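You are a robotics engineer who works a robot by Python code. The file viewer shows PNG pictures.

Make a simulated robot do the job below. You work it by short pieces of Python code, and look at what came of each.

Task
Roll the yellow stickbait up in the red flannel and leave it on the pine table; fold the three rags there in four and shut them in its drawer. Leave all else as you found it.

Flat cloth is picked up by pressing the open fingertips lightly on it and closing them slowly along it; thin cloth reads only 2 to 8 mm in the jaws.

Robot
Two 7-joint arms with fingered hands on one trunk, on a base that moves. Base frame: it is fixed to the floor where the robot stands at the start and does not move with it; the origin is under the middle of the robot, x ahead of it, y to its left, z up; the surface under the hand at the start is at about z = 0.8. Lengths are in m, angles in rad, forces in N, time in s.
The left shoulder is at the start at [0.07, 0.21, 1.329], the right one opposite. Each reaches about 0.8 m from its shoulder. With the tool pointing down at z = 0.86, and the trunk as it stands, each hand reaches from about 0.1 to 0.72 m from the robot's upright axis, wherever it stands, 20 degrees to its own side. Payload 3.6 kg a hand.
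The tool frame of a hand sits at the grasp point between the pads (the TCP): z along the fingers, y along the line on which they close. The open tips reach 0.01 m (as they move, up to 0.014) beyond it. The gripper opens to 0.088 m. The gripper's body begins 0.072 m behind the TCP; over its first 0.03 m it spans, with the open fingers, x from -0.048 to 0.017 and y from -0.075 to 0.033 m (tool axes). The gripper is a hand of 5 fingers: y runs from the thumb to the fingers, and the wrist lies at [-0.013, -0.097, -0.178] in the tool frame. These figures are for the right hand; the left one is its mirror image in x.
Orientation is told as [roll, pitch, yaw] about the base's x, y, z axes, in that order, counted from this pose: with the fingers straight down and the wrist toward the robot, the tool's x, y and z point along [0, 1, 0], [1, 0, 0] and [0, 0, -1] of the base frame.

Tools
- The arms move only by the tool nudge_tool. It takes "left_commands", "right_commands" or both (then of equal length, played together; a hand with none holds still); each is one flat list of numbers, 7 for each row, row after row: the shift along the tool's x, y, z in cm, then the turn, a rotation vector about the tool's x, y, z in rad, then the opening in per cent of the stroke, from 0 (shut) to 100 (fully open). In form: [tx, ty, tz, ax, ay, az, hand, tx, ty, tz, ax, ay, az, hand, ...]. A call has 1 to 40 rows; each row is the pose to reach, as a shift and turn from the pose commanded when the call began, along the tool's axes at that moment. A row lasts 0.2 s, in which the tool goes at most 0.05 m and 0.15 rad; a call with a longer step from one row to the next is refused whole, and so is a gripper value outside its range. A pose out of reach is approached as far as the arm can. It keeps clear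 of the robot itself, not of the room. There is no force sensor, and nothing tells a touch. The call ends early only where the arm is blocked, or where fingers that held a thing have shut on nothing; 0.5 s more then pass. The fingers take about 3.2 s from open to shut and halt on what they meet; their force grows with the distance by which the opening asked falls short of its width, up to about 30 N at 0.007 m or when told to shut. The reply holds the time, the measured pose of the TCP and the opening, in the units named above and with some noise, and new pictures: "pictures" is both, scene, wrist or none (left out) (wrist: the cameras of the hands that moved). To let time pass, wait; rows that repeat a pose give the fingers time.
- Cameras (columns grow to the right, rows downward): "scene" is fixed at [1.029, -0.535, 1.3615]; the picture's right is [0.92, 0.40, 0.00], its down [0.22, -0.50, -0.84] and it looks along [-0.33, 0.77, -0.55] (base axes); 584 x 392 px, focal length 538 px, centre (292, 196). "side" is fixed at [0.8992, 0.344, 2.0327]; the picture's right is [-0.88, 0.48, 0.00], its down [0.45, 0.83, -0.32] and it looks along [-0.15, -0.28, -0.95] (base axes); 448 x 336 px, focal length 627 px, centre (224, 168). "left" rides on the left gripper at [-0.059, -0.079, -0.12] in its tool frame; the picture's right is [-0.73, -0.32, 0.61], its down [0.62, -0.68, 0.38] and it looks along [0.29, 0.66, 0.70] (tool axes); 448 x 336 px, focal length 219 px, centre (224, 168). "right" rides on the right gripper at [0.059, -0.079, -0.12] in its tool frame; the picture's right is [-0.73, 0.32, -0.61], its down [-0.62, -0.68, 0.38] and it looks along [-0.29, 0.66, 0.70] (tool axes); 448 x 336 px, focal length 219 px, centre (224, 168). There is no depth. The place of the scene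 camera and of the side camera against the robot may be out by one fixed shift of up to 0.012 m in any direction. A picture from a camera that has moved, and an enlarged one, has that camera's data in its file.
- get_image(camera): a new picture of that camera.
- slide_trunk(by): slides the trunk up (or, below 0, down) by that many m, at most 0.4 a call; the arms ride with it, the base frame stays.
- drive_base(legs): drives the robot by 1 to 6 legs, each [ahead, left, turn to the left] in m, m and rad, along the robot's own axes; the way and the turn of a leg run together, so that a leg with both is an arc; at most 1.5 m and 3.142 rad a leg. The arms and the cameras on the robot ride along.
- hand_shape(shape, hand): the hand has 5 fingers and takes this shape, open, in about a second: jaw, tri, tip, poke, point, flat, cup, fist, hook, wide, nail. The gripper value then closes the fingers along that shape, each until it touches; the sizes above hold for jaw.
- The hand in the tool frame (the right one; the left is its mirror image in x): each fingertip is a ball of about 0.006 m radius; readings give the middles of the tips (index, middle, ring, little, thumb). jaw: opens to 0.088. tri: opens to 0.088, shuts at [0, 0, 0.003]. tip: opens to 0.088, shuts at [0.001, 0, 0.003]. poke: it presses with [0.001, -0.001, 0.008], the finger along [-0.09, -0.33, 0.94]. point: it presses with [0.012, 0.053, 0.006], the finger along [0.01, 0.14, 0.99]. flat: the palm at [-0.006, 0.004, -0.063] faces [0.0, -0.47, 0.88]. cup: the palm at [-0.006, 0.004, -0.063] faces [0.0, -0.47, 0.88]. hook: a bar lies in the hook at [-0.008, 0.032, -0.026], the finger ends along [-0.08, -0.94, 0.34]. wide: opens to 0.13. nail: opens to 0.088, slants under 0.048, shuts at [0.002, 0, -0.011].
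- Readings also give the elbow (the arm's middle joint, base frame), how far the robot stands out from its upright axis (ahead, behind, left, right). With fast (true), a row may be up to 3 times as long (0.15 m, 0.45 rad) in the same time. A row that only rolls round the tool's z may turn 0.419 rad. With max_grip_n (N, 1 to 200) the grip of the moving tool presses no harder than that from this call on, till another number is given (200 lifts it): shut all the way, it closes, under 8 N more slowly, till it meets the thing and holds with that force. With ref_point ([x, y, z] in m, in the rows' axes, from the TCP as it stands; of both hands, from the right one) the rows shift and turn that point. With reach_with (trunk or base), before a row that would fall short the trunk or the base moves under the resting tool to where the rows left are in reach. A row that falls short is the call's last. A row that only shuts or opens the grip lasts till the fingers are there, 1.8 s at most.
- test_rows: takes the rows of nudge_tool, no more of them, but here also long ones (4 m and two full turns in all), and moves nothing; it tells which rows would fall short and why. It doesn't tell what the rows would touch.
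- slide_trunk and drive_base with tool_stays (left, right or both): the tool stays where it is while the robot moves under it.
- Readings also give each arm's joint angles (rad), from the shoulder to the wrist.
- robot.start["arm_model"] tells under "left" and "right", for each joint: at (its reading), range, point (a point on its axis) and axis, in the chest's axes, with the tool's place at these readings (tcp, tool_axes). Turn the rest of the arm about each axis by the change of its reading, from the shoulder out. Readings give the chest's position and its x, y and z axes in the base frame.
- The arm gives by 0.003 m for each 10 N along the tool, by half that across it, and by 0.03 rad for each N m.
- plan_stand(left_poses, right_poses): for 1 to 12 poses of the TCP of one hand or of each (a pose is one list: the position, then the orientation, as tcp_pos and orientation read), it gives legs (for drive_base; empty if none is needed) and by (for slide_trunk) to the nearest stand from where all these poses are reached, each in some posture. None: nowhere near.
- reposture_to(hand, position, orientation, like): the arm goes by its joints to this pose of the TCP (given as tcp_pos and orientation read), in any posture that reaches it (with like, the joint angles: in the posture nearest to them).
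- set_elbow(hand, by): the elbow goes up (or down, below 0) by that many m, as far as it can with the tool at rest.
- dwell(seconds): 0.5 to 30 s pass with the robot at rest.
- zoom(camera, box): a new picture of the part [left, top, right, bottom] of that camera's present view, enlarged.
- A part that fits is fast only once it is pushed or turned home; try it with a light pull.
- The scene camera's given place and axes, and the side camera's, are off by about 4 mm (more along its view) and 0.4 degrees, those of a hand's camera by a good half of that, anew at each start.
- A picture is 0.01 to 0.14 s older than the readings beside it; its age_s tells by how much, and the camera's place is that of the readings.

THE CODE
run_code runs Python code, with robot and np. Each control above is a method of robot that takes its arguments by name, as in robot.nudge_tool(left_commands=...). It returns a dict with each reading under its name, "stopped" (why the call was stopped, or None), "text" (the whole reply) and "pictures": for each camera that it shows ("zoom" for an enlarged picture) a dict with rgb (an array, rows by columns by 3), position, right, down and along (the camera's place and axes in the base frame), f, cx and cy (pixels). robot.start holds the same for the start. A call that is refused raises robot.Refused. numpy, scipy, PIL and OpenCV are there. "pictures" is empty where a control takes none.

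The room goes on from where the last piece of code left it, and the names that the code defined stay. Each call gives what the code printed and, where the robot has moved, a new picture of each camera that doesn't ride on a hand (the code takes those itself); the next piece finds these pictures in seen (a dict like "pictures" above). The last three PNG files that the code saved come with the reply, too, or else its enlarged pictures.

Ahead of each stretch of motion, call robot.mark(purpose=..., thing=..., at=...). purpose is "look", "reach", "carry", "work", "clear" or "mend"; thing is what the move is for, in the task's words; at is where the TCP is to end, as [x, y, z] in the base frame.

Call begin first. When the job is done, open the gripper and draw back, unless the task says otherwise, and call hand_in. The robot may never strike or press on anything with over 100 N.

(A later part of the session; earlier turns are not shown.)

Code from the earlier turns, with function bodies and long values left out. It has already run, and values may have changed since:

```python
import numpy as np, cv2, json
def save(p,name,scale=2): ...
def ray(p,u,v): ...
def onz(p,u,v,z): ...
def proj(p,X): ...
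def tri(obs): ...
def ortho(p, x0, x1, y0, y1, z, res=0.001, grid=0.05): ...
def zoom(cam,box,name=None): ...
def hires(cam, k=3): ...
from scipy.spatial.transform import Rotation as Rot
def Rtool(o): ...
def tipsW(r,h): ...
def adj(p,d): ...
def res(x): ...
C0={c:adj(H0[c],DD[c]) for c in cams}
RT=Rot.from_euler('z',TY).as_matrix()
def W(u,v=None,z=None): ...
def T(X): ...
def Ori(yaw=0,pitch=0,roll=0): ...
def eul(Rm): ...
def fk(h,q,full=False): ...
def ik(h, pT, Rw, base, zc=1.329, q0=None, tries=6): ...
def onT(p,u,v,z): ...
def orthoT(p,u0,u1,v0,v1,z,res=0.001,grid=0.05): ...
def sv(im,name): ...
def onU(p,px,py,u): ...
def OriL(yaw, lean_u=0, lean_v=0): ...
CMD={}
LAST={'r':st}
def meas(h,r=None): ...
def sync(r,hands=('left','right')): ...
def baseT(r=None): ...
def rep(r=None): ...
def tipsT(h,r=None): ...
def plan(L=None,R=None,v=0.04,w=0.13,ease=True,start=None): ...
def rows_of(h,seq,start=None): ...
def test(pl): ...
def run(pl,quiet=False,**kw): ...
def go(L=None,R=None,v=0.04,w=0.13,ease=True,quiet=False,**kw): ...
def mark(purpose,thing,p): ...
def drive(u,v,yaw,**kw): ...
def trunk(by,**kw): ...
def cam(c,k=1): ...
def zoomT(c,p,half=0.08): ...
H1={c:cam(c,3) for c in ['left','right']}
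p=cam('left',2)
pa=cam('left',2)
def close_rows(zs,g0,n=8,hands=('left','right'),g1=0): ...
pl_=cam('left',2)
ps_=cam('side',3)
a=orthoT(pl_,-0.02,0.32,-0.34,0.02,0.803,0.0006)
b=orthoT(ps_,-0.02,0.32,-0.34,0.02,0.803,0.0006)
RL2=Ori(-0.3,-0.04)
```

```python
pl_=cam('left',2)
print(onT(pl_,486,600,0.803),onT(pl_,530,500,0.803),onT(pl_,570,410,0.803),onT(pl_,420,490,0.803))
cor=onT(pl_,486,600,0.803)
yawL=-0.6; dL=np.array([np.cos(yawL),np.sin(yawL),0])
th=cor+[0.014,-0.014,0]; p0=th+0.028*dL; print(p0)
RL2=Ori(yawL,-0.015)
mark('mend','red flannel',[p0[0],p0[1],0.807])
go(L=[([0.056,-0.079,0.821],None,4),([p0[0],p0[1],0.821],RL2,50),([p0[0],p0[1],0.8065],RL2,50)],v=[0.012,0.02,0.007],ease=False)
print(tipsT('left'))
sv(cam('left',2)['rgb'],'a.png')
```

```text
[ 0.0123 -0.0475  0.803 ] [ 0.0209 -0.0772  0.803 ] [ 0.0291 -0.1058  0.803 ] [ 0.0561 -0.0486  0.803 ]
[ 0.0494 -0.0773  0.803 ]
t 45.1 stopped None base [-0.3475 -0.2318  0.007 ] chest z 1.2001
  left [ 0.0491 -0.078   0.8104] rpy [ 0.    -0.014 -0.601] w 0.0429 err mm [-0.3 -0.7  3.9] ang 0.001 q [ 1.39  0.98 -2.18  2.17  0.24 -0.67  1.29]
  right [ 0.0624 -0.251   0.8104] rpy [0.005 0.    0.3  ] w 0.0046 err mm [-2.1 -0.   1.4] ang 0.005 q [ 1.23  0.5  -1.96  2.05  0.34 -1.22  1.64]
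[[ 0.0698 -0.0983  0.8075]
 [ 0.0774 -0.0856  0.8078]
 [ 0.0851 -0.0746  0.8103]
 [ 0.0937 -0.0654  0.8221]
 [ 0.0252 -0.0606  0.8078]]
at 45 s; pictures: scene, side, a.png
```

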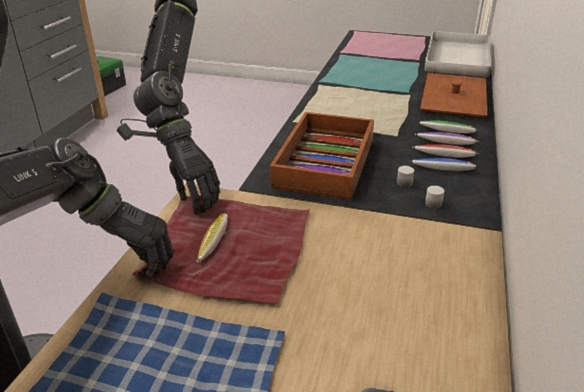

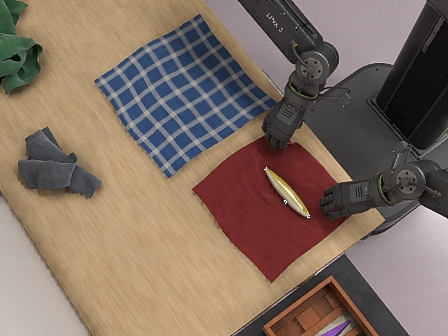

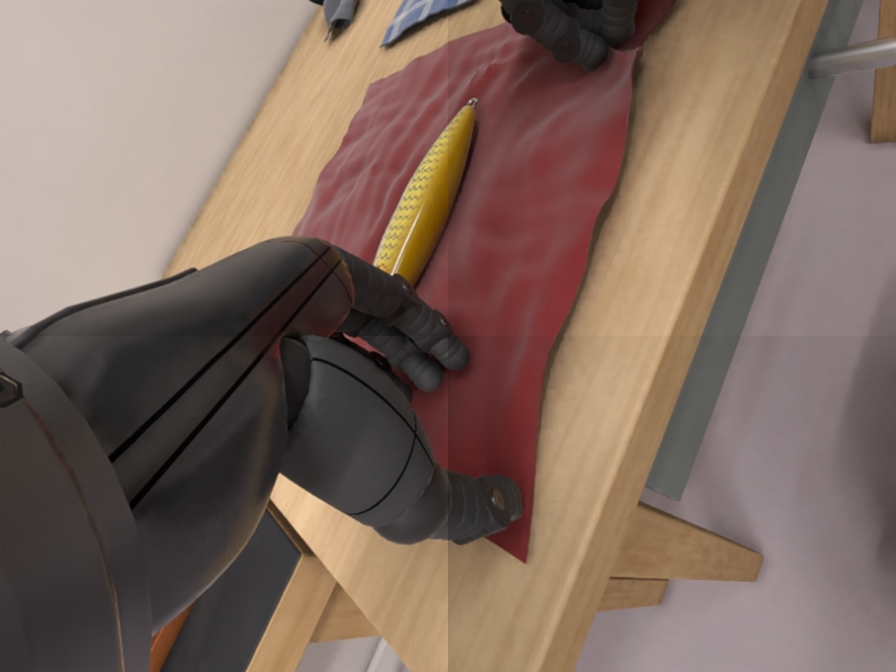

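```python
def pinch_rows(h,g1,n,anchor=0.8,z=None):
    p,Rm,g0=CMD[h]; y=RT.T@Rm[:,1]; y=np.array([y[0],y[1],0]); y/=np.linalg.norm(y)
    p=p.copy()
    if z is not None: p[2]=z
    return [[p+y*anchor*0.044*(g0-g)/100,Rm,g] for g in np.linspace(g0,g1,n+1)[1:]]
r=run({'left':pinch_rows('left',24,8)},max_grip_n=25)
print(tipsT('left'),LAST['r']['left_fingertips'])
sv(cam('left',2)['rgb'],'a.png'); sv(zoomT('scene',[0.06,-0.09,0.81],0.05)['rgb'],'c.png')
```

```text
STOPPED time: 48.0
left_tcp_pos: [0.5449, 0.1442, 0.8108]
left_orientation: [-0.002, -0.023, -0.476]
left_grip_width: 0.0218
left_shape: jaw
left_fingertips: [[-0.0052, 0.0211, 0.0036], [0.0088, 0.0165, 0.0035], [0.0228, 0.0166, 0.0006], [0.036, 0.0188, -0.0105], [0.0001, -0.0199, 0.0014]]
left_joint angles: [1.386, 0.965, -2.162, 2.15, 0.248, -0.67, 1.29]
left_elbow: [0.357, 0.423, 1.148]
right_tcp_pos: [0.5718, -0.0213, 0.8105]
right_orientation: [0.004, 0.002, 0.426]
right_grip_width: 0.0046
right_shape: jaw
right_fingertips: [[0.0055, 0.0091, 0.0032], [-0.0088, 0.0071, 0.0031], [-0.0221, 0.0037, -0.0004], [-0.0351, 0.0041, -0.0099], [0.0011, -0.0015, 0.0001]]
right_joint angles: [1.229, 0.503, -1.96, 2.051, 0.337, -1.216, 1.644]
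right_elbow: [0.534, -0.343, 1.095]
left joints allow a turn about the tool's z of: [0.524, -1.745]
trunk travel left (down, up): [-0.736, 0.204]
robot x, y, heading: [0.1624, -0.0541, 0.133]
stands out: [0.46, 0.27, 0.52, 0.4]
chest position: [0.1629, -0.0548, 1.1998]
chest axes: [[0.9911, 0.1329, -0.0019], [-0.1329, 0.9911, -0.0006], [0.0018, 0.0008, 1.0]]
stopped in row 8 (left hand): the held thing left the tool; the commanded pose is now the measured one
t 48.0 stopped stopped in row 8 (left hand): the held thing left the tool; the commanded pose is now the measured one base [-0.3475 -0.2318  0.007 ] chest z 1.1998
  left [ 0.0569 -0.0831  0.8108] rpy [-0.002 -0.023 -0.602] w 0.0218 err mm [-0.  -0.7  4.3] ang 0.008 q [ 1.39  0.96 -2.16  2.15  0.25 -0.67  1.29]
  right [ 0.0628 -0.2507  0.8105] rpy [0.004 0.002 0.3  ] w 0.0046 err mm [-1.7  0.3  1.5] ang 0.004 q [ 1.23  0.5  -1.96  2.05  0.34 -1.22  1.64]
[[ 0.0714 -0.0994  0.8077]
 [ 0.0755 -0.0853  0.8077]
 [ 0.0835 -0.0737  0.8105]
 [ 0.0926 -0.0639  0.8217]
 [ 0.0406 -0.0718  0.8089]] [[-0.0052, 0.0211, 0.0036], [0.0088, 0.0165, 0.0035], [0.0228, 0.0166, 0.0006], [0.036, 0.0188, -0.0105], [0.0001, -0.0199, 0.0014]]
at 48 s; pictures: scene, side, a.png, c.png
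```

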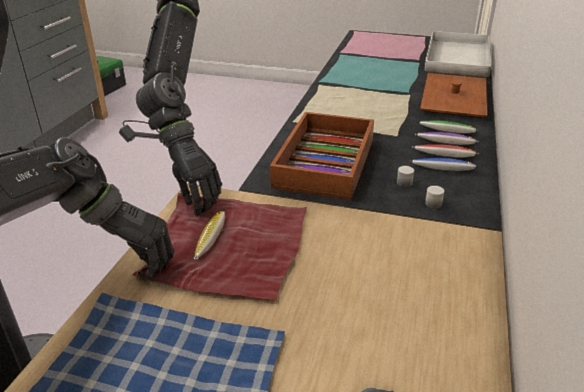

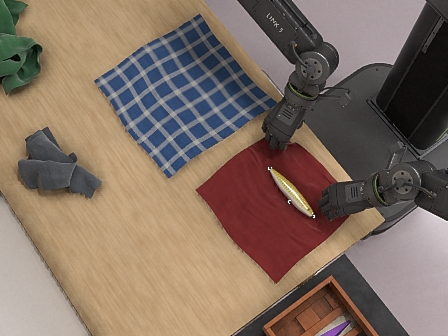

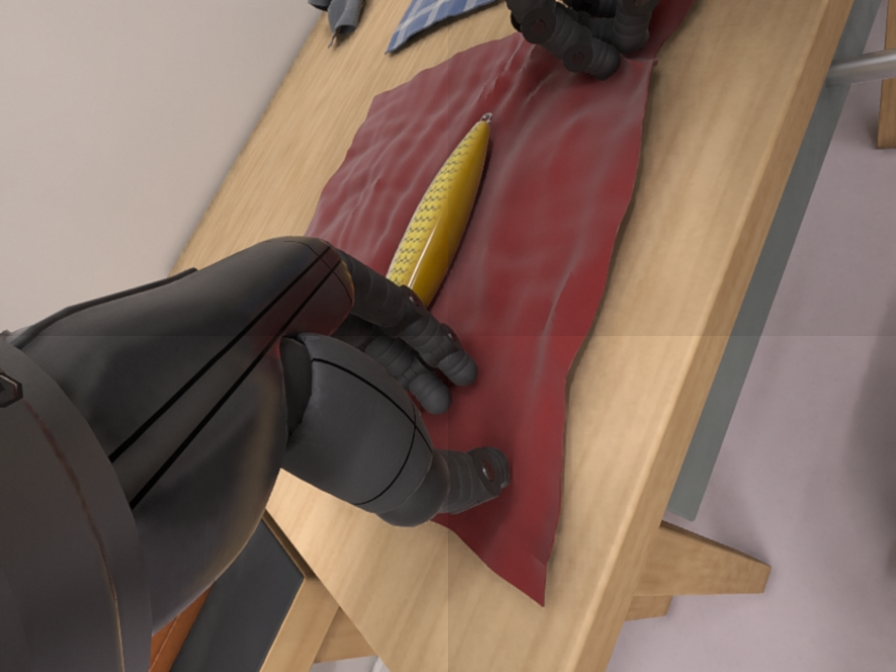

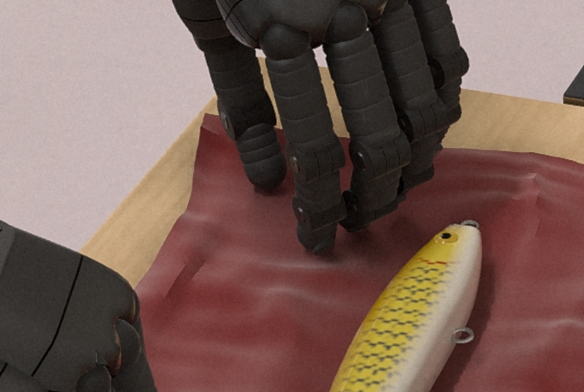

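```python
z1=zoom('left',[190,160,300,270],'a.png'); z2=zoom('right',[170,160,280,270],'b.png'); z3=zoom('scene',[120,235,200,295],'c.png')
print(CMD['left'])
```

```text
[array([ 0.0569, -0.0831,  0.8108]), array([[ 0.4583,  0.8886,  0.0195],
       [ 0.8888, -0.4581, -0.0123],
       [-0.002 ,  0.023 , -0.9997]]), np.float64(24.0)]
at 48 s; pictures: a.png, b.png, c.png
```

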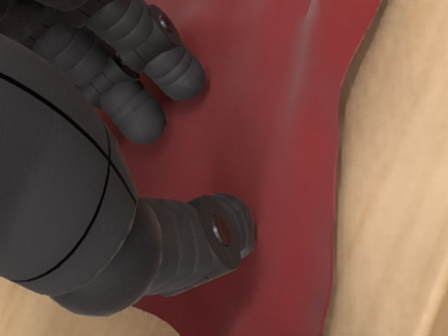

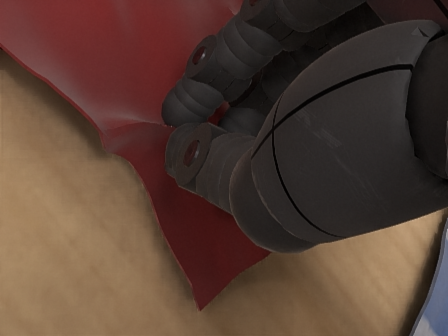

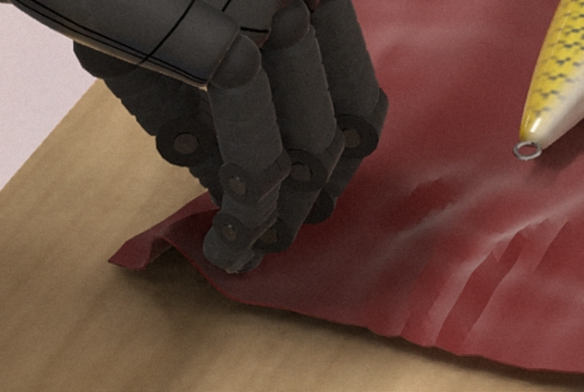

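```python
from scipy.ndimage import gaussian_filter
def sweep(pA,pB,u0,u1,v0,v1,zs,res=0.0004):
    out=[]
    for z in zs:
        a=orthoT(pA,u0,u1,v0,v1,z,res,0).astype(float).mean(2); b=orthoT(pB,u0,u1,v0,v1,z,res,0).astype(float).mean(2)
        a=gaussian_filter(a,1.5)-gaussian_filter(a,10); b=gaussian_filter(b,1.5)-gaussian_filter(b,10)
        out.append((a*b).sum()/np.sqrt((a*a).sum()*(b*b).sum()))
    out=np.array(out); i=out.argmax(); return round(zs[i],4),round(out[i],2)
zs=np.arange(0.788,0.81,0.0005)
print('L far/near',sweep(H1['left'],p,0.39,0.43,-0.33,-0.27,zs), sweep(H1['left'],pa,0.39,0.43,-0.33,-0.27,zs),sweep(p,pa,0.39,0.43,-0.33,-0.27,zs))
print('L vs R',sweep(H1['left'],H1['right'],0.35,0.41,-0.48,-0.40,zs))
print('side vs L',sweep(C0['side'],p,0.39,0.43,-0.33,-0.27,zs),'scene vs L',sweep(C0['scene'],p,0.39,0.43,-0.33,-0.27,zs))
pl_=cam('left',3); pr_=cam('right',3)
print('front',sweep(pl_,C0['left'],0.003,0.022,-0.2,-0.12,zs),sweep(pr_,C0['left'],0.003,0.022,-0.2,-0.12,zs),sweep(pl_,C0['side'],0.003,0.022,-0.2,-0.12,zs))
sv(np.hstack([orthoT(pl_,-0.02,0.32,-0.34,0.02,0.803,0.0006),orthoT(cam('side',3),-0.02,0.32,-0.34,0.02,0.803,0.0006)]),'a.png')
```

```text
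L far/near (np.float64(0.804), np.float64(0.63)) (np.float64(0.806), np.float64(0.15)) (np.float64(0.801), np.float64(0.31))
L vs R (np.float64(0.788), np.float64(0.02))
side vs L (np.float64(0.81), np.float64(-0.17)) scene vs L (np.float64(0.788), np.float64(-0.16))
front (np.float64(0.7915), np.float64(0.6)) (np.float64(0.8), np.float64(0.05)) (np.float64(0.796), np.float64(0.73))
at 48 s; pictures: a.png
```

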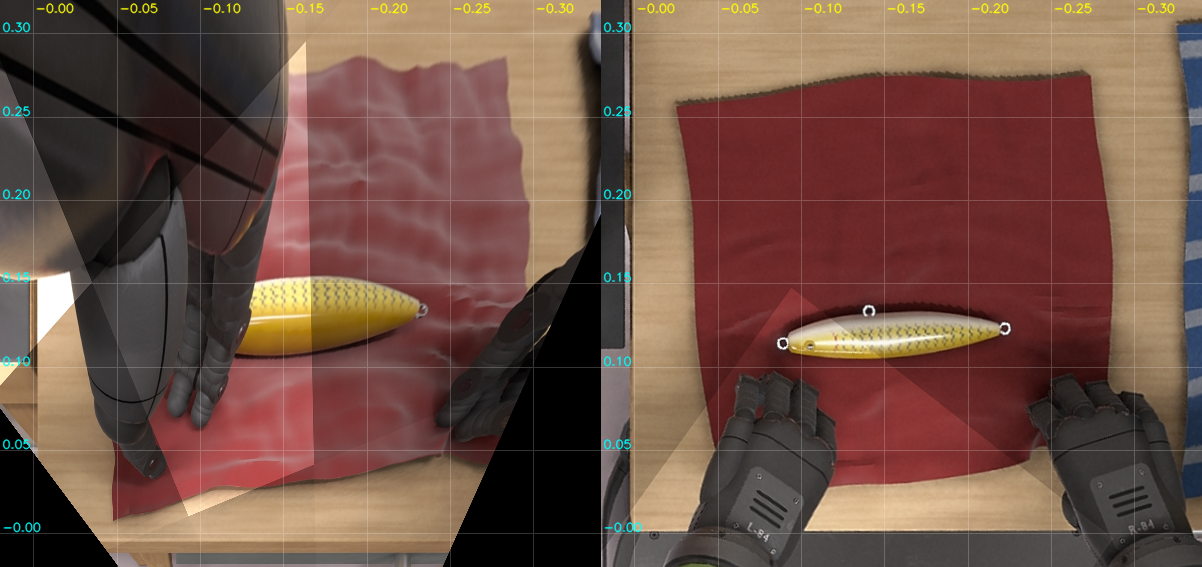

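```python
cor=onT(pl_,545*1.5,605*1.5,0.803); print(cor)
yawL=-1.15; dL=np.array([np.cos(yawL),np.sin(yawL),0])
th=np.array([0.022,-0.060,0]); p0=th+0.041*dL; print(p0)
RL2=Ori(yawL,0.0)
mark('mend','red flannel',[p0[0],p0[1],0.809])
go(L=[([0.056,-0.083,0.821],None,28),([p0[0],p0[1],0.822],RL2,80),([p0[0],p0[1],0.8085],RL2,80)],v=[0.012,0.02,0.007],ease=False)
print(tipsT('left'),LAST['r']['left_fingertips'])
sv(cam('left',2)['rgb'],'a.png'); sv(zoomT('scene',[0.04,-0.09,0.81],0.05)['rgb'],'c.png')
```

```text
[ 0.0078 -0.0483  0.803 ]
[ 0.0387 -0.0974  0.    ]
t 50.6 stopped None base [-0.3475 -0.2318  0.007 ] chest z 1.1986
  left [ 0.0391 -0.0975  0.8101] rpy [ 0.    -0.003 -1.147] w 0.0706 err mm [ 0.3 -0.1  1.6] ang 0.004 q [ 1.58  0.88 -2.36  2.06  0.73 -0.27  0.53]
  right [ 0.0626 -0.2509  0.8105] rpy [0.004 0.    0.3  ] w 0.0046 err mm [-1.9  0.1  1.5] ang 0.004 q [ 1.23  0.5  -1.96  2.05  0.34 -1.22  1.64]
[[ 0.0514 -0.1365  0.806 ]
 [ 0.0649 -0.1306  0.8071]
 [ 0.0775 -0.1261  0.8098]
 [ 0.0897 -0.1209  0.8231]
 [ 0.0222 -0.0591  0.8062]] [[-0.0048, 0.0406, 0.0042], [0.0099, 0.0408, 0.0031], [0.0233, 0.0419, 0.0004], [0.0365, 0.0422, -0.0129], [0.0004, -0.0419, 0.0038]]
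at 51 s; pictures: scene, side, a.png, c.png
```

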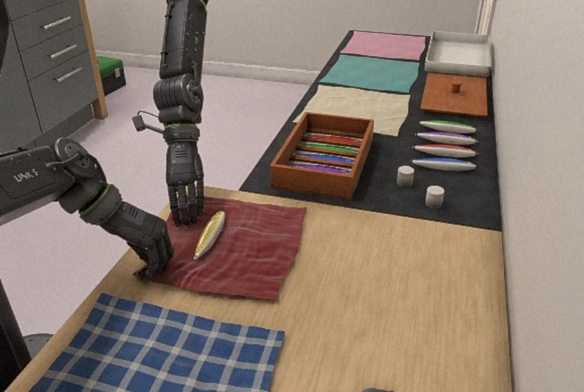

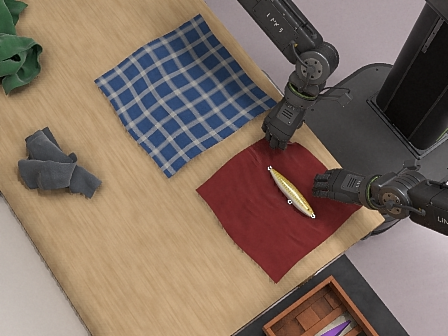

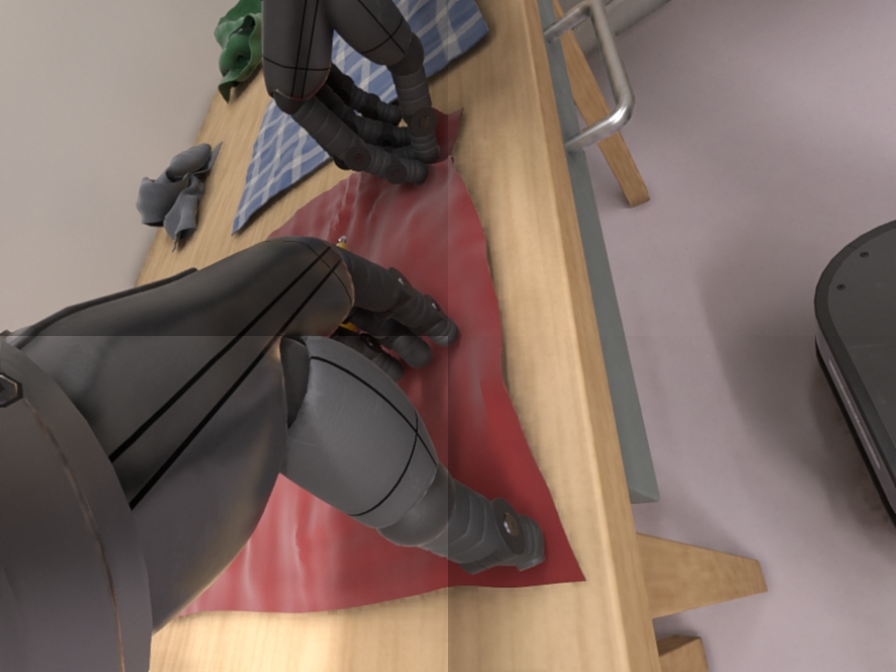

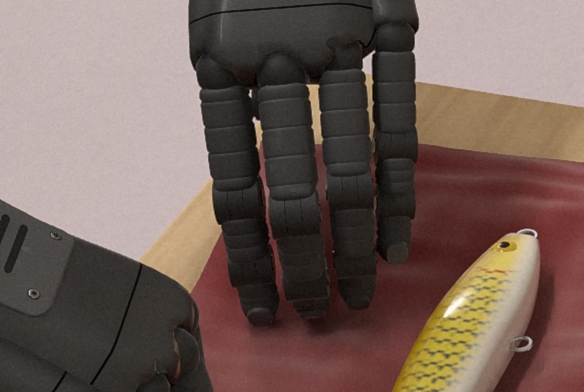

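```python
r=run({'left':pinch_rows('left',50,8,anchor=0.6,z=0.8088)},max_grip_n=25)
print(tipsT('left'),LAST['r']['left_fingertips'])
sv(cam('left',2)['rgb'],'a.png')
```

```text
t 54.3 stopped None base [-0.3475 -0.2318  0.007 ] chest z 1.1984
  left [ 0.0425 -0.1054  0.81  ] rpy [ 0.     0.    -1.147] w 0.0356 err mm [ 0.5 -0.7  1.2] ang 0.003 q [ 1.57  0.85 -2.34  2.05  0.74 -0.29  0.55]
  right [ 0.0628 -0.2509  0.8104] rpy [0.004 0.    0.3  ] w 0.0046 err mm [-1.7  0.1  1.4] ang 0.004 q [ 1.23  0.5  -1.96  2.05  0.34 -1.22  1.64]
[[ 0.0475 -0.1284  0.8072]
 [ 0.0614 -0.1255  0.8075]
 [ 0.0737 -0.1173  0.81  ]
 [ 0.0867 -0.1134  0.8198]
 [ 0.0348 -0.0903  0.8091]] [[-0.0049, 0.023, 0.0028], [0.009, 0.0261, 0.0025], [0.0235, 0.0237, 0.0], [0.037, 0.0255, -0.0098], [-0.0008, -0.0169, 0.0009]]
at 54 s; pictures: scene, side, a.png
```

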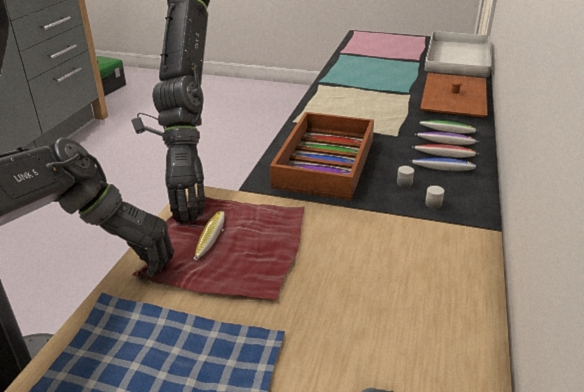

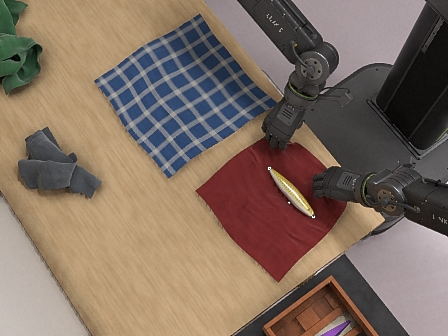

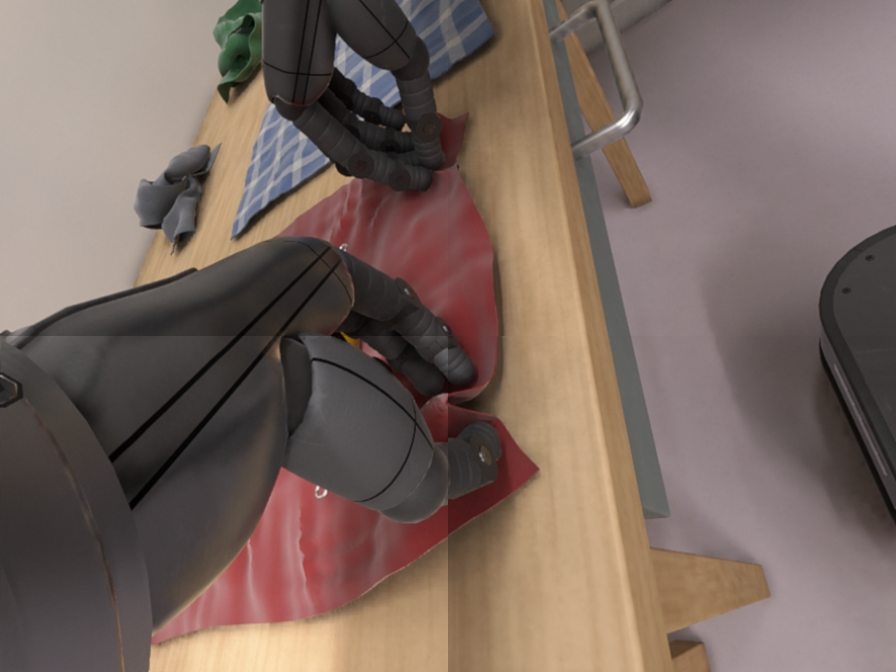

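```python
CMD['left'][2]=40
r=run({'left':pinch_rows('left',0,7,anchor=0.3,z=0.8092)},max_grip_n=20)
print(tipsT('left'),LAST['r']['left_fingertips'])
pl_=cam('left',2); sv(pl_['rgb'],'a.png'); sv(orthoT(cam('side',3),-0.02,0.32,-0.34,0.02,0.803,0.0006),'b.png')
```

```text
t 58.0 stopped None base [-0.3475 -0.2318  0.007 ] chest z 1.1984
  left [ 0.044  -0.1098  0.8105] rpy [-0.002  0.    -1.147] w 0.0059 err mm [-0.2 -0.3  1.3] ang 0.004 q [ 1.57  0.84 -2.33  2.04  0.74 -0.29  0.55]
  right [ 0.0627 -0.2508  0.8105] rpy [0.004 0.    0.3  ] w 0.0046 err mm [-1.8  0.2  1.5] ang 0.004 q [ 1.23  0.5  -1.96  2.05  0.34 -1.22  1.64]
[[ 0.0426 -0.1212  0.8077]
 [ 0.0558 -0.113   0.8081]
 [ 0.0666 -0.1051  0.8107]
 [ 0.08   -0.1022  0.8199]
 [ 0.0431 -0.1123  0.8121]] [[-0.0059, 0.0099, 0.0028], [0.0095, 0.0078, 0.0024], [0.0226, 0.005, -0.0002], [0.036, 0.0079, -0.0095], [-0.0018, 0.0019, -0.0016]]
at 58 s; pictures: scene, side, a.png, b.png
```

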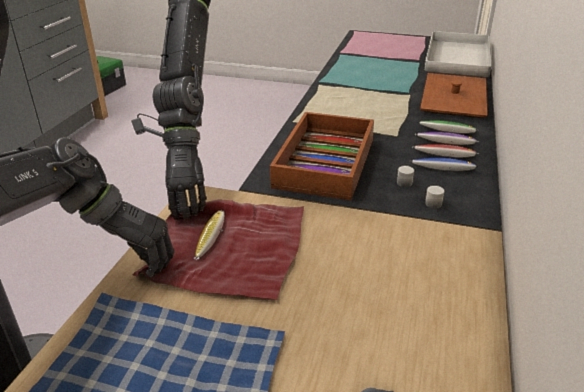

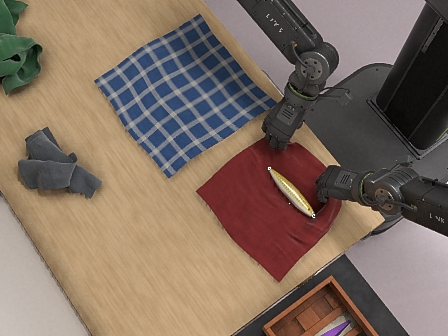

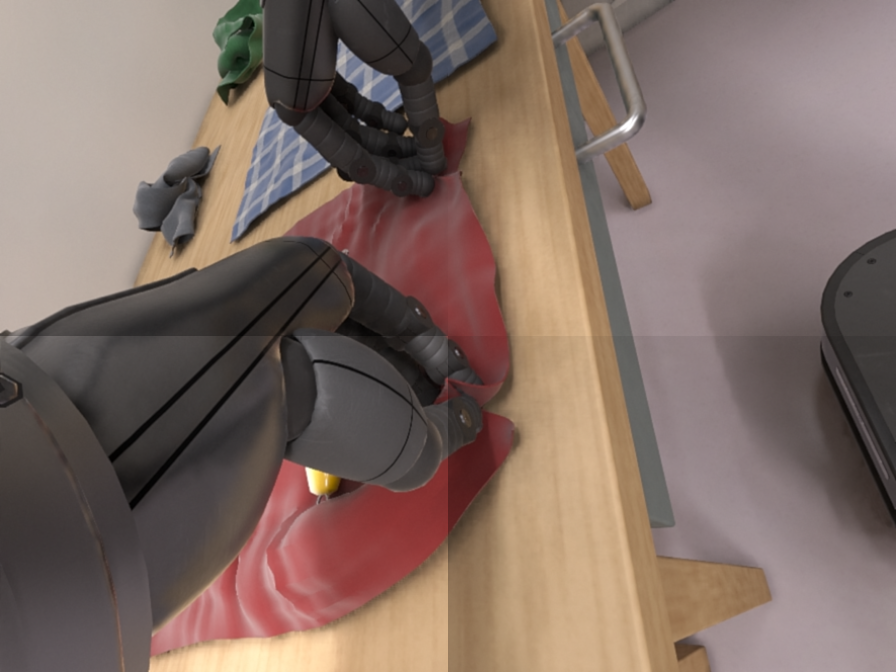

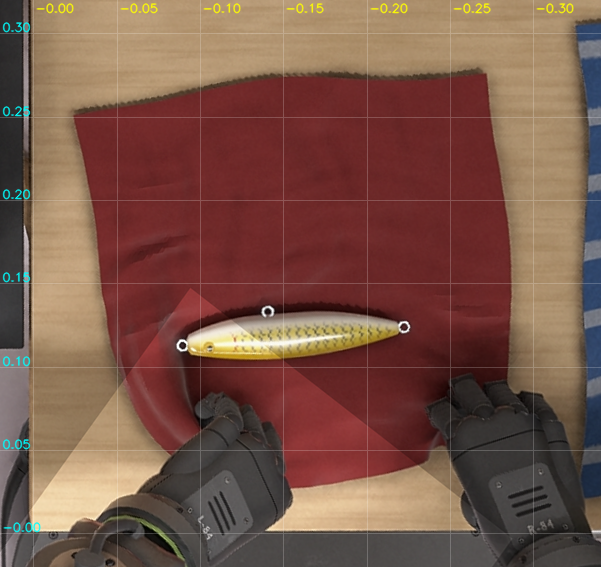

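```python
def PR(Rm,pitch,yawaxis=0.08):
    ax=RT@np.array([-np.sin(yawaxis),np.cos(yawaxis),0]); return Rot.from_rotvec(ax*pitch).as_matrix()@Rm
RLa=Ori(-1.15); RRa=Ori(0.3)
mark('work','red flannel',[0.15,-0.10,0.824])
pl=plan(L=[([0.048,-0.108,0.832],PR(RLa,0.05)),([0.068,-0.106,0.853],PR(RLa,0.15)),([0.097,-0.103,0.864],PR(RLa,0.28))],
        R=[([0.066,-0.250,0.830],PR(RRa,0.05)),([0.083,-0.248,0.849],PR(RRa,0.15)),([0.108,-0.246,0.859],PR(RRa,0.28))],v=0.014)
run(pl)
sv(cam('left',2)['rgb'],'a.png'); sv(cam('right',2)['rgb'],'b.png'); sv(zoomT('scene',[0.12,-0.165,0.83],0.09)['rgb'],'c.png')
```

```text
t 61.3 stopped None base [-0.3475 -0.2318  0.007 ] chest z 1.1995
  left [ 0.0973 -0.1027  0.8622] rpy [-0.267  0.089 -1.161] w 0.0023 err mm [ 0.3  0.3 -1.8] ang 0.004 q [ 1.61  0.8  -2.14  1.75  2.09 -0.58 -0.53]
  right [ 0.1065 -0.2455  0.8607] rpy [0.068 0.271 0.31 ] w 0.0043 err mm [-1.5  0.5  1.7] ang 0.006 q [ 1.41  0.47 -1.84  1.86  0.97 -1.1   1.3 ]
at 61 s; pictures: scene, side, a.png, b.png, c.png
```

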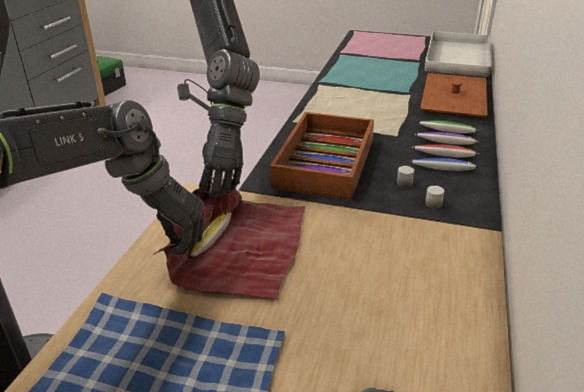

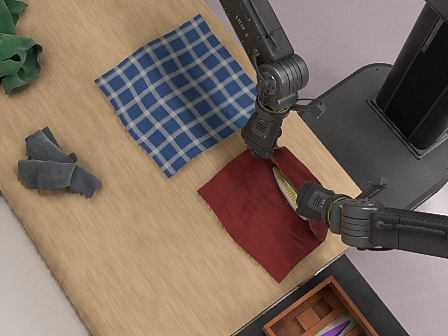

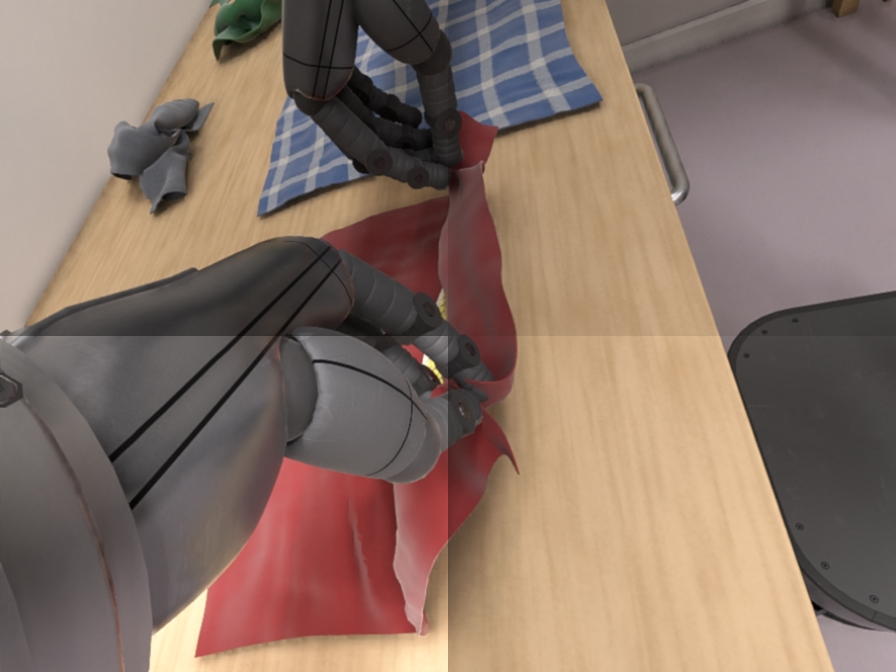

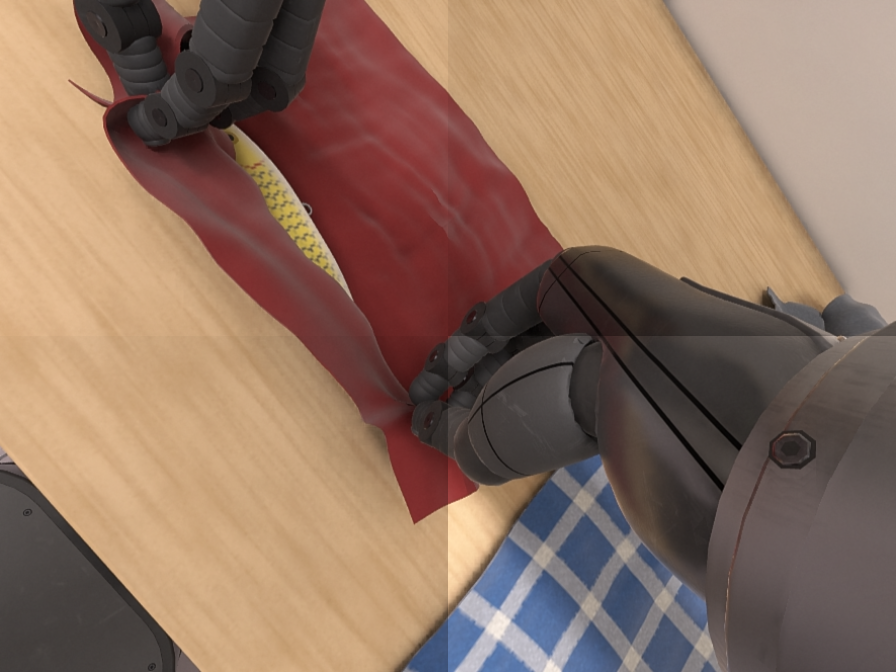

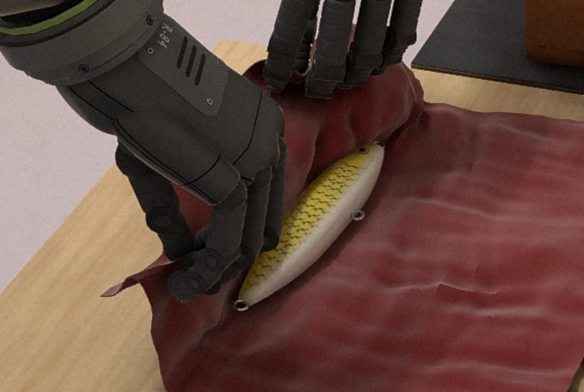

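```python
pl=plan(L=[([0.125,-0.100,0.858],PR(RLa,0.45)),([0.148,-0.098,0.843],PR(RLa,0.65)),([0.158,-0.097,0.830],PR(RLa,0.8))],
        R=[([0.135,-0.244,0.853],PR(RRa,0.45)),([0.157,-0.242,0.837],PR(RRa,0.65)),([0.167,-0.241,0.823],PR(RRa,0.8))],v=0.014)
r=test(pl)
if 'every row' in r['text']:
    run(pl)
    sv(cam('left',2)['rgb'],'a.png'); sv(cam('right',2)['rgb'],'b.png'); sv(zoomT('scene',[0.13,-0.165,0.82],0.09)['rgb'],'c.png')
```

```text
7 rows: every row is in reach
left fingertips at the last pose, as now bent (base frame): [[0.644, 0.131, 0.83], [0.653, 0.141, 0.819], [0.661, 0.152, 0.813], [0.676, 0.158, 0.81], [0.648, 0.14, 0.829]]
right fingertips at the last pose, as now bent (base frame): [[0.674, 0.01, 0.817], [0.678, -0.005, 0.816], [0.683, -0.018, 0.817], [0.695, -0.028, 0.822], [0.671, 0.002, 0.825]]
t 64.1 stopped None base [-0.3475 -0.2318  0.007 ] chest z 1.1998
  left [ 0.1584 -0.0963  0.8279] rpy [-0.773  0.243 -1.252] w 0.0023 err mm [ 0.4  0.7 -2.1] ang 0.004 q [ 1.35  0.27 -2.26  0.58  2.86 -1.39 -0.97]
  right [ 0.1663 -0.2405  0.8239] rpy [0.223 0.775 0.392] w 0.0043 err mm [-0.7  0.5  0.9] ang 0.001 q [ 1.28  0.12 -1.7   0.88  1.66 -1.3   0.5 ]
at 65 s; pictures: scene, side, a.png, b.png, c.png
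```

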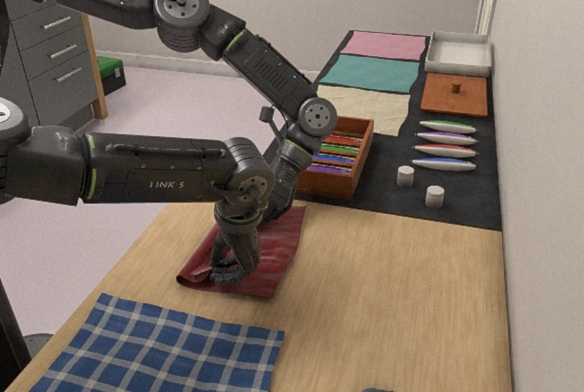

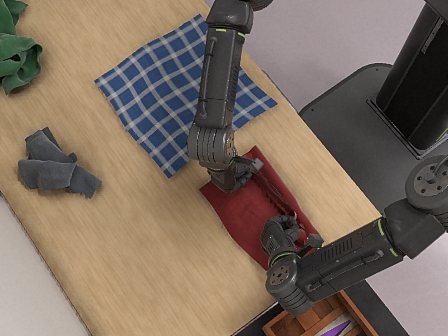

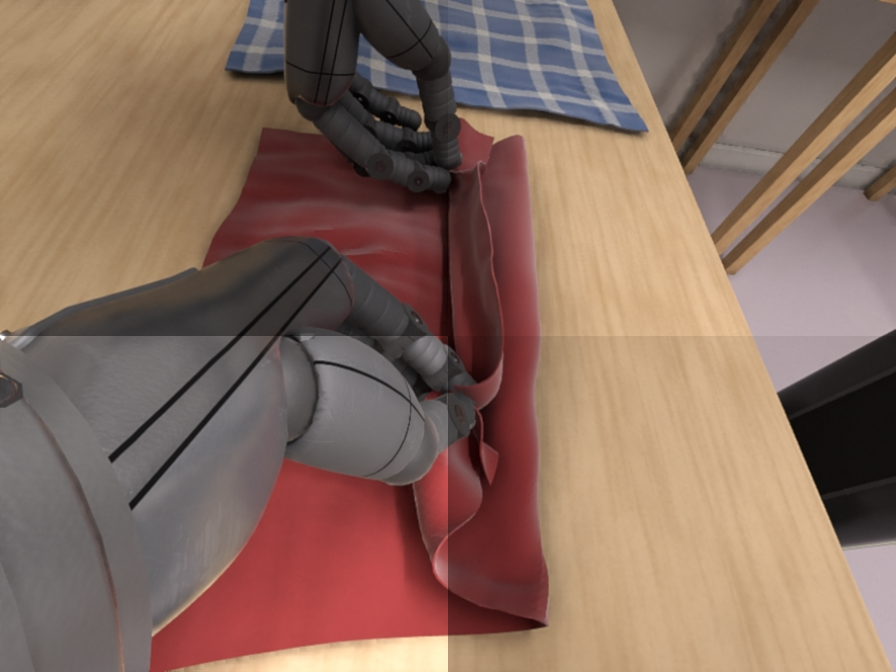

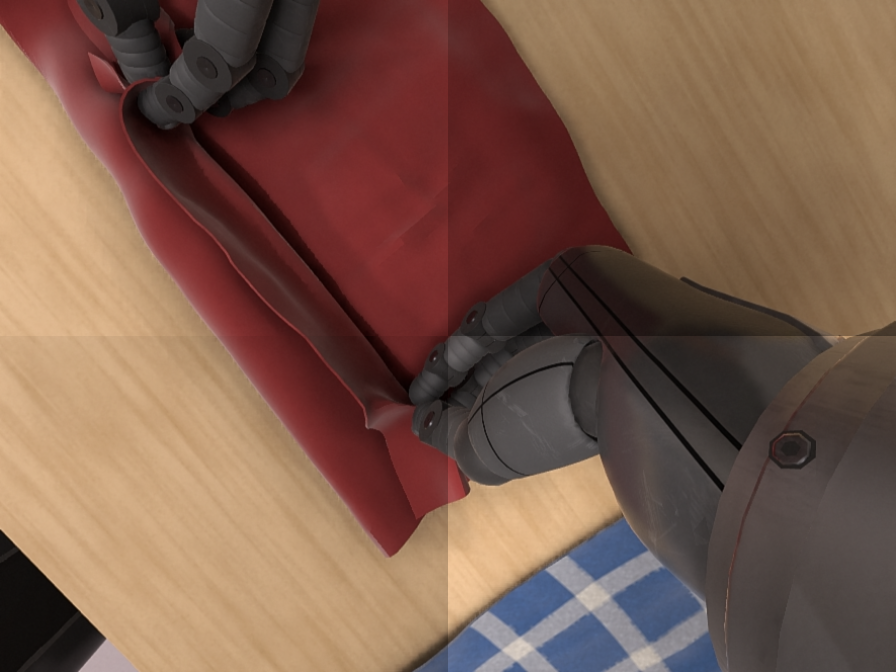

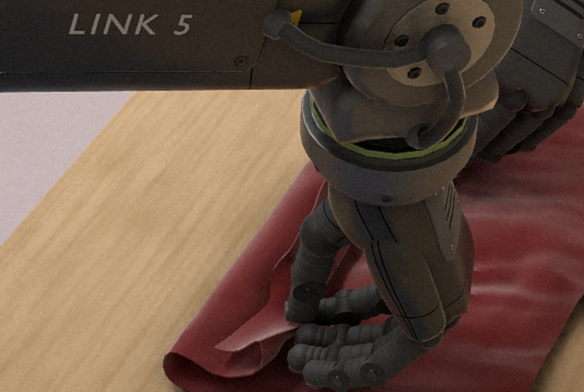

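```python
mark('clear','red flannel',[0.17,-0.09,0.90])
pl=plan(L=[([0.163,-0.095,0.833],PR(RLa,0.68),28),([0.185,-0.088,0.846],PR(RLa,0.45),34),([0.17,-0.09,0.90],Ori(-0.6,0.0),40)],
        R=[([0.174,-0.243,0.828],PR(RRa,0.68),28),([0.195,-0.25,0.845],PR(RRa,0.45),34),([0.16,-0.33,0.91],Ori(0.4,0.0),50)],v=[0.01,0.015,0.035])
r=test(pl)
if 'every row' in r['text']:
    run(pl)
    pl_=cam('left',2); pr_=cam('right',2); sv(pl_['rgb'],'a.png'); sv(pr_['rgb'],'b.png'); sv(zoomT('scene',[0.15,-0.165,0.82],0.09)['rgb'],'c.png')
```

```text
13 rows: every row is in reach
left fingertips at the last pose, as now bent (base frame): [[0.666, 0.145, 0.895], [0.669, 0.157, 0.896], [0.67, 0.171, 0.899], [0.678, 0.182, 0.909], [0.661, 0.151, 0.9]]
right fingertips at the last pose, as now bent (base frame): [[0.681, -0.078, 0.908], [0.687, -0.092, 0.909], [0.692, -0.106, 0.91], [0.699, -0.116, 0.92], [0.675, -0.088, 0.911]]
t 68.7 stopped None base [-0.3475 -0.2318  0.007 ] chest z 1.2004
  left [ 0.1701 -0.0896  0.8987] rpy [-0.002  0.007 -0.601] w 0.0337 err mm [ 0.1  0.4 -1.3] ang 0.007 q [ 1.84  0.74 -2.34  1.9   0.92 -0.46  1.  ]
  right [ 0.159  -0.331   0.9109] rpy [0.007 0.004 0.399] w 0.0436 err mm [-1.  -1.   0.9] ang 0.008 q [ 1.5   0.78 -1.85  2.    0.78 -0.93  1.14]
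at 69 s; pictures: scene, side, a.png, b.png, c.png
```

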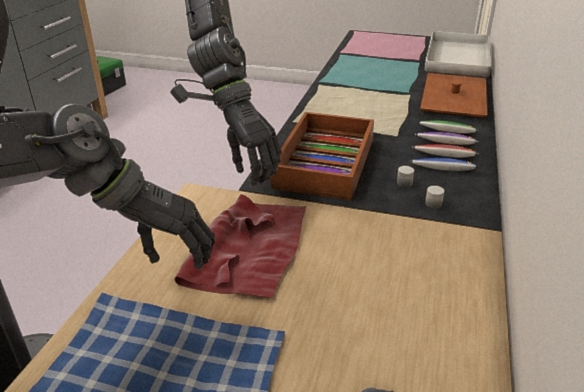

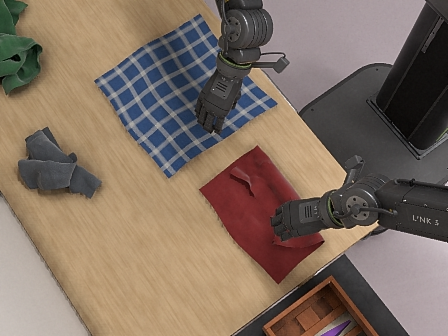

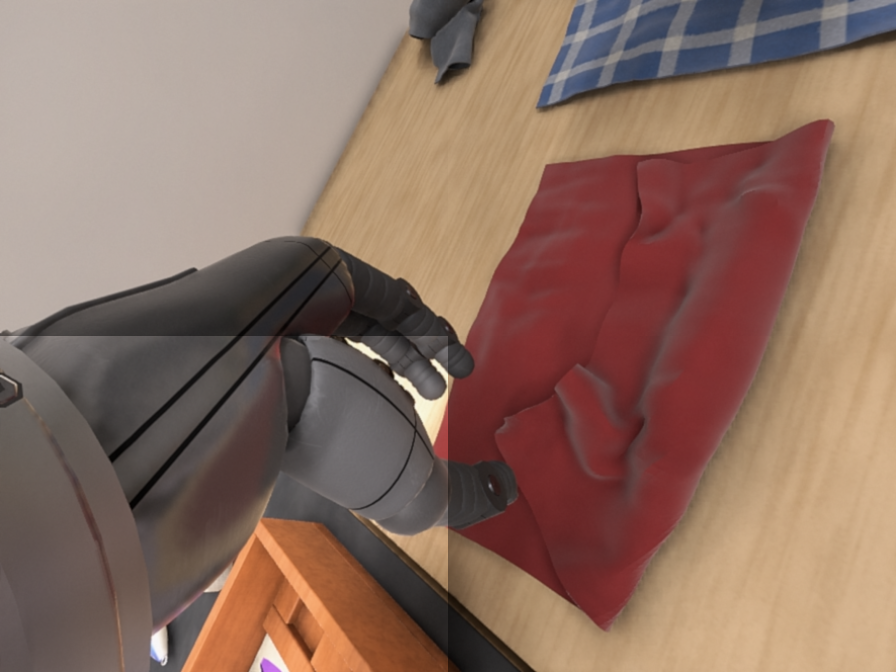

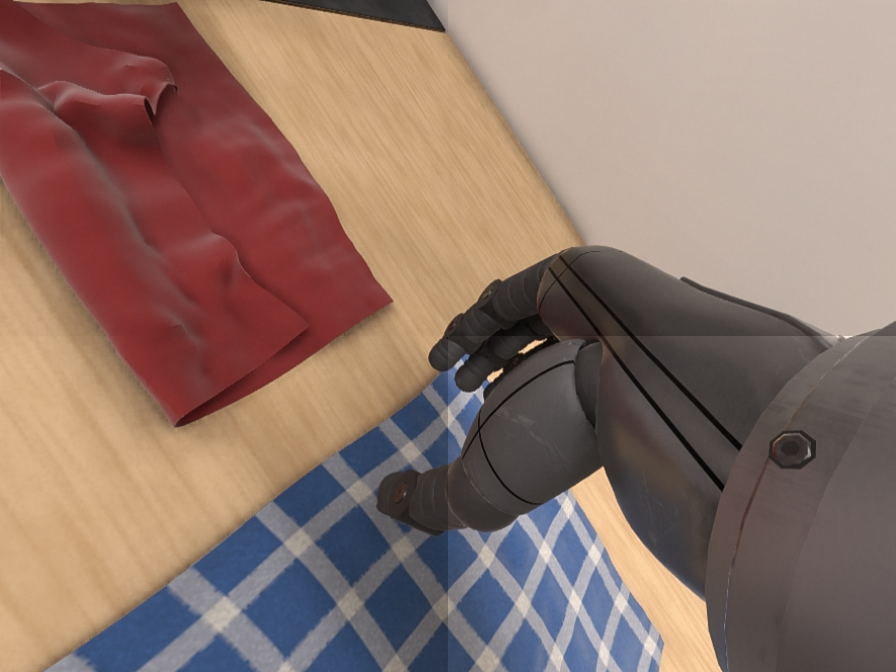

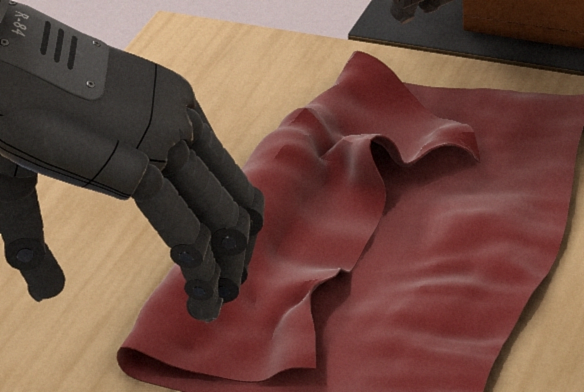

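```python
ps_=cam('side',3)
sv(np.hstack([orthoT(ps_,0.04,0.34,-0.32,0.02,0.808,0.0005),orthoT(pl_,0.04,0.34,-0.32,0.02,0.808,0.0005)]),'a.png')
sv(zoomT('side',[0.17,-0.17,0.81],0.13)['rgb'],'b.png')
```

```text
at 69 s; pictures: a.png, b.png
```

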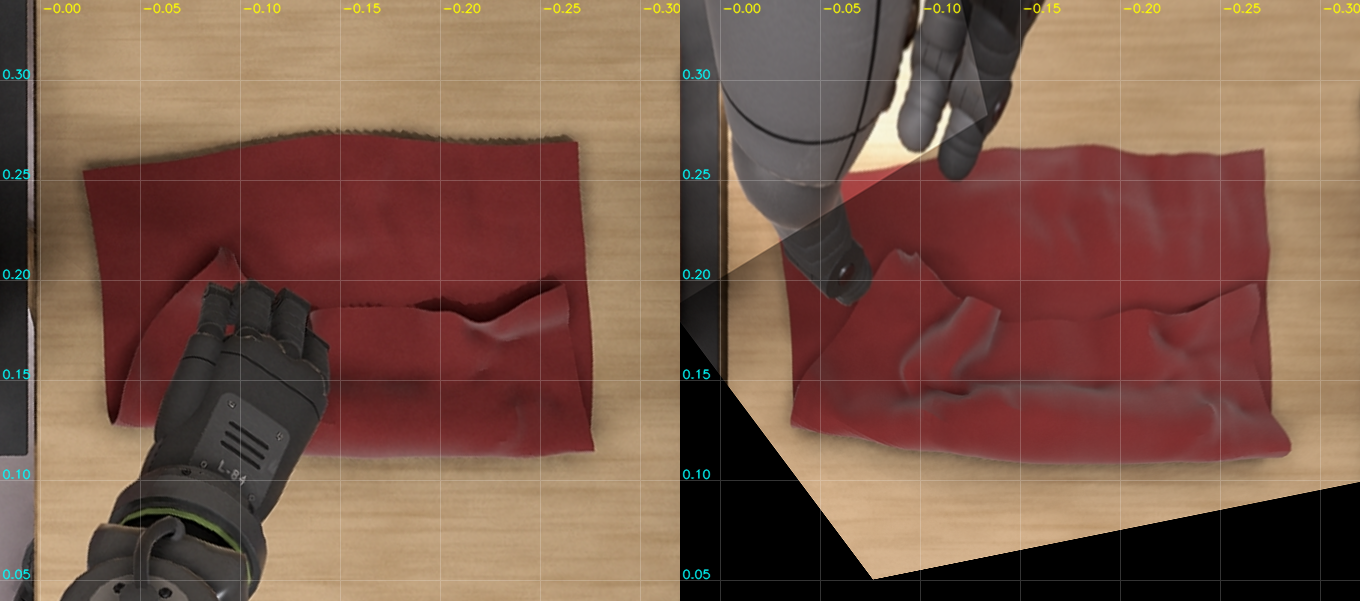

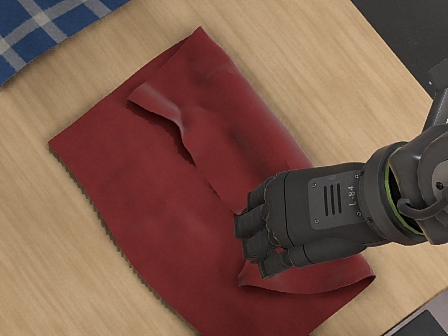

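```python
mark('reach','red flannel',[0.06,-0.171,0.80])
r=robot.hand_shape(shape='flat',hand='left'); LAST['r']=r; CMD['left'][2]=100
print(r['left_fingertips'],r['left_grip_width'])
tp=np.array(r['left_fingertips'])
Rf=Ori(0.04,-0.49)
print((RT.T@Rf@tp.T).T, RT.T@Rf@np.array([0.006,0.004,-0.063]))
```

```text
[[-0.0109, 0.0768, -0.0162], [0.0084, 0.087, -0.014], [0.0261, 0.0747, -0.0137], [0.0457, 0.0602, -0.027], [-0.0389, 0.0451, -0.0376]] 0.0805
[[ 0.0605 -0.0085  0.0504]
 [ 0.0698  0.0112  0.0533]
 [ 0.0584  0.0285  0.0472]
 [ 0.0385  0.0473  0.0522]
 [ 0.0236 -0.038   0.0544]] [-0.0263  0.005   0.0575]
at 70 s; pictures: scene, side
```

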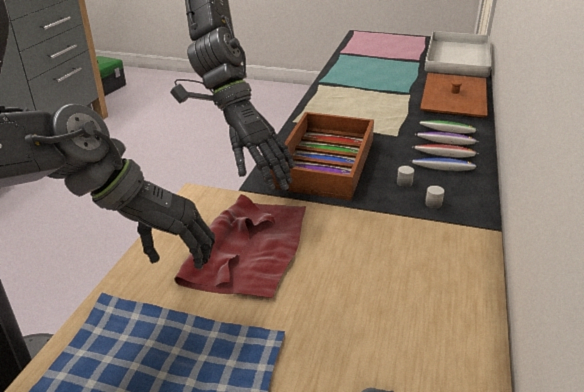

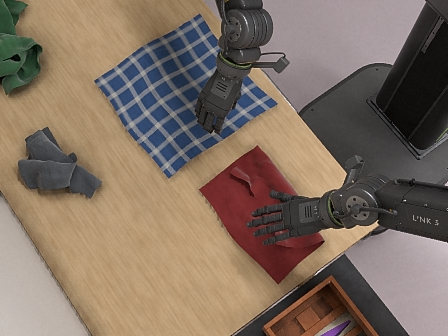

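```python
Rf=Ori(0.04,-0.52)
pl=plan(L=[([0.10,-0.15,0.845],Ori(-0.1,-0.4),100),([0.075,-0.166,0.797],Rf,100)],v=[0.035,0.02])
r=test(pl)
if 'every row' in r['text']:
    run(pl); print(tipsT('left'), LAST['r']['left_fingertips'],LAST['r']['left_elbow'])
    pr_=cam('right',2); sv(pr_['rgb'],'b.png'); sv(zoomT('scene',[0.08,-0.165,0.84],0.09)['rgb'],'c.png'); sv(cam('left',2)['rgb'],'a.png')
```

```text
10 rows: every row is in reach
left fingertips at the last pose, as now bent (base frame): [[0.633, 0.064, 0.848], [0.64, 0.085, 0.851], [0.626, 0.101, 0.845], [0.604, 0.116, 0.849], [0.599, 0.029, 0.852]]
t 72.2 stopped None base [-0.3475 -0.2318  0.007 ] chest z 1.2006
  left [ 0.0747 -0.1664  0.7952] rpy [ 0.003 -0.515  0.04 ] w 0.0 err mm [-0.3 -0.4 -1.8] ang 0.006 q [ 0.42  0.57 -1.43  1.99 -0.67 -1.41  1.59]
  right [ 0.1587 -0.3309  0.9104] rpy [0.007 0.004 0.399] w 0.0436 err mm [-1.3 -0.9  0.4] ang 0.008 q [ 1.5   0.78 -1.85  2.    0.78 -0.93  1.14]
[[ 0.1351 -0.1736  0.8537]
 [ 0.1437 -0.1548  0.8542]
 [ 0.1348 -0.1361  0.8531]
 [ 0.1136 -0.1189  0.8533]
 [ 0.0977 -0.1995  0.8537]] [[-0.0095, 0.0811, -0.0214], [0.0089, 0.0895, -0.0171], [0.0279, 0.0818, -0.0201], [0.046, 0.0641, -0.0303], [-0.0339, 0.0477, -0.0403]] [0.298, 0.317, 0.953]
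at 72 s; pictures: scene, side, b.png, c.png, a.png
```

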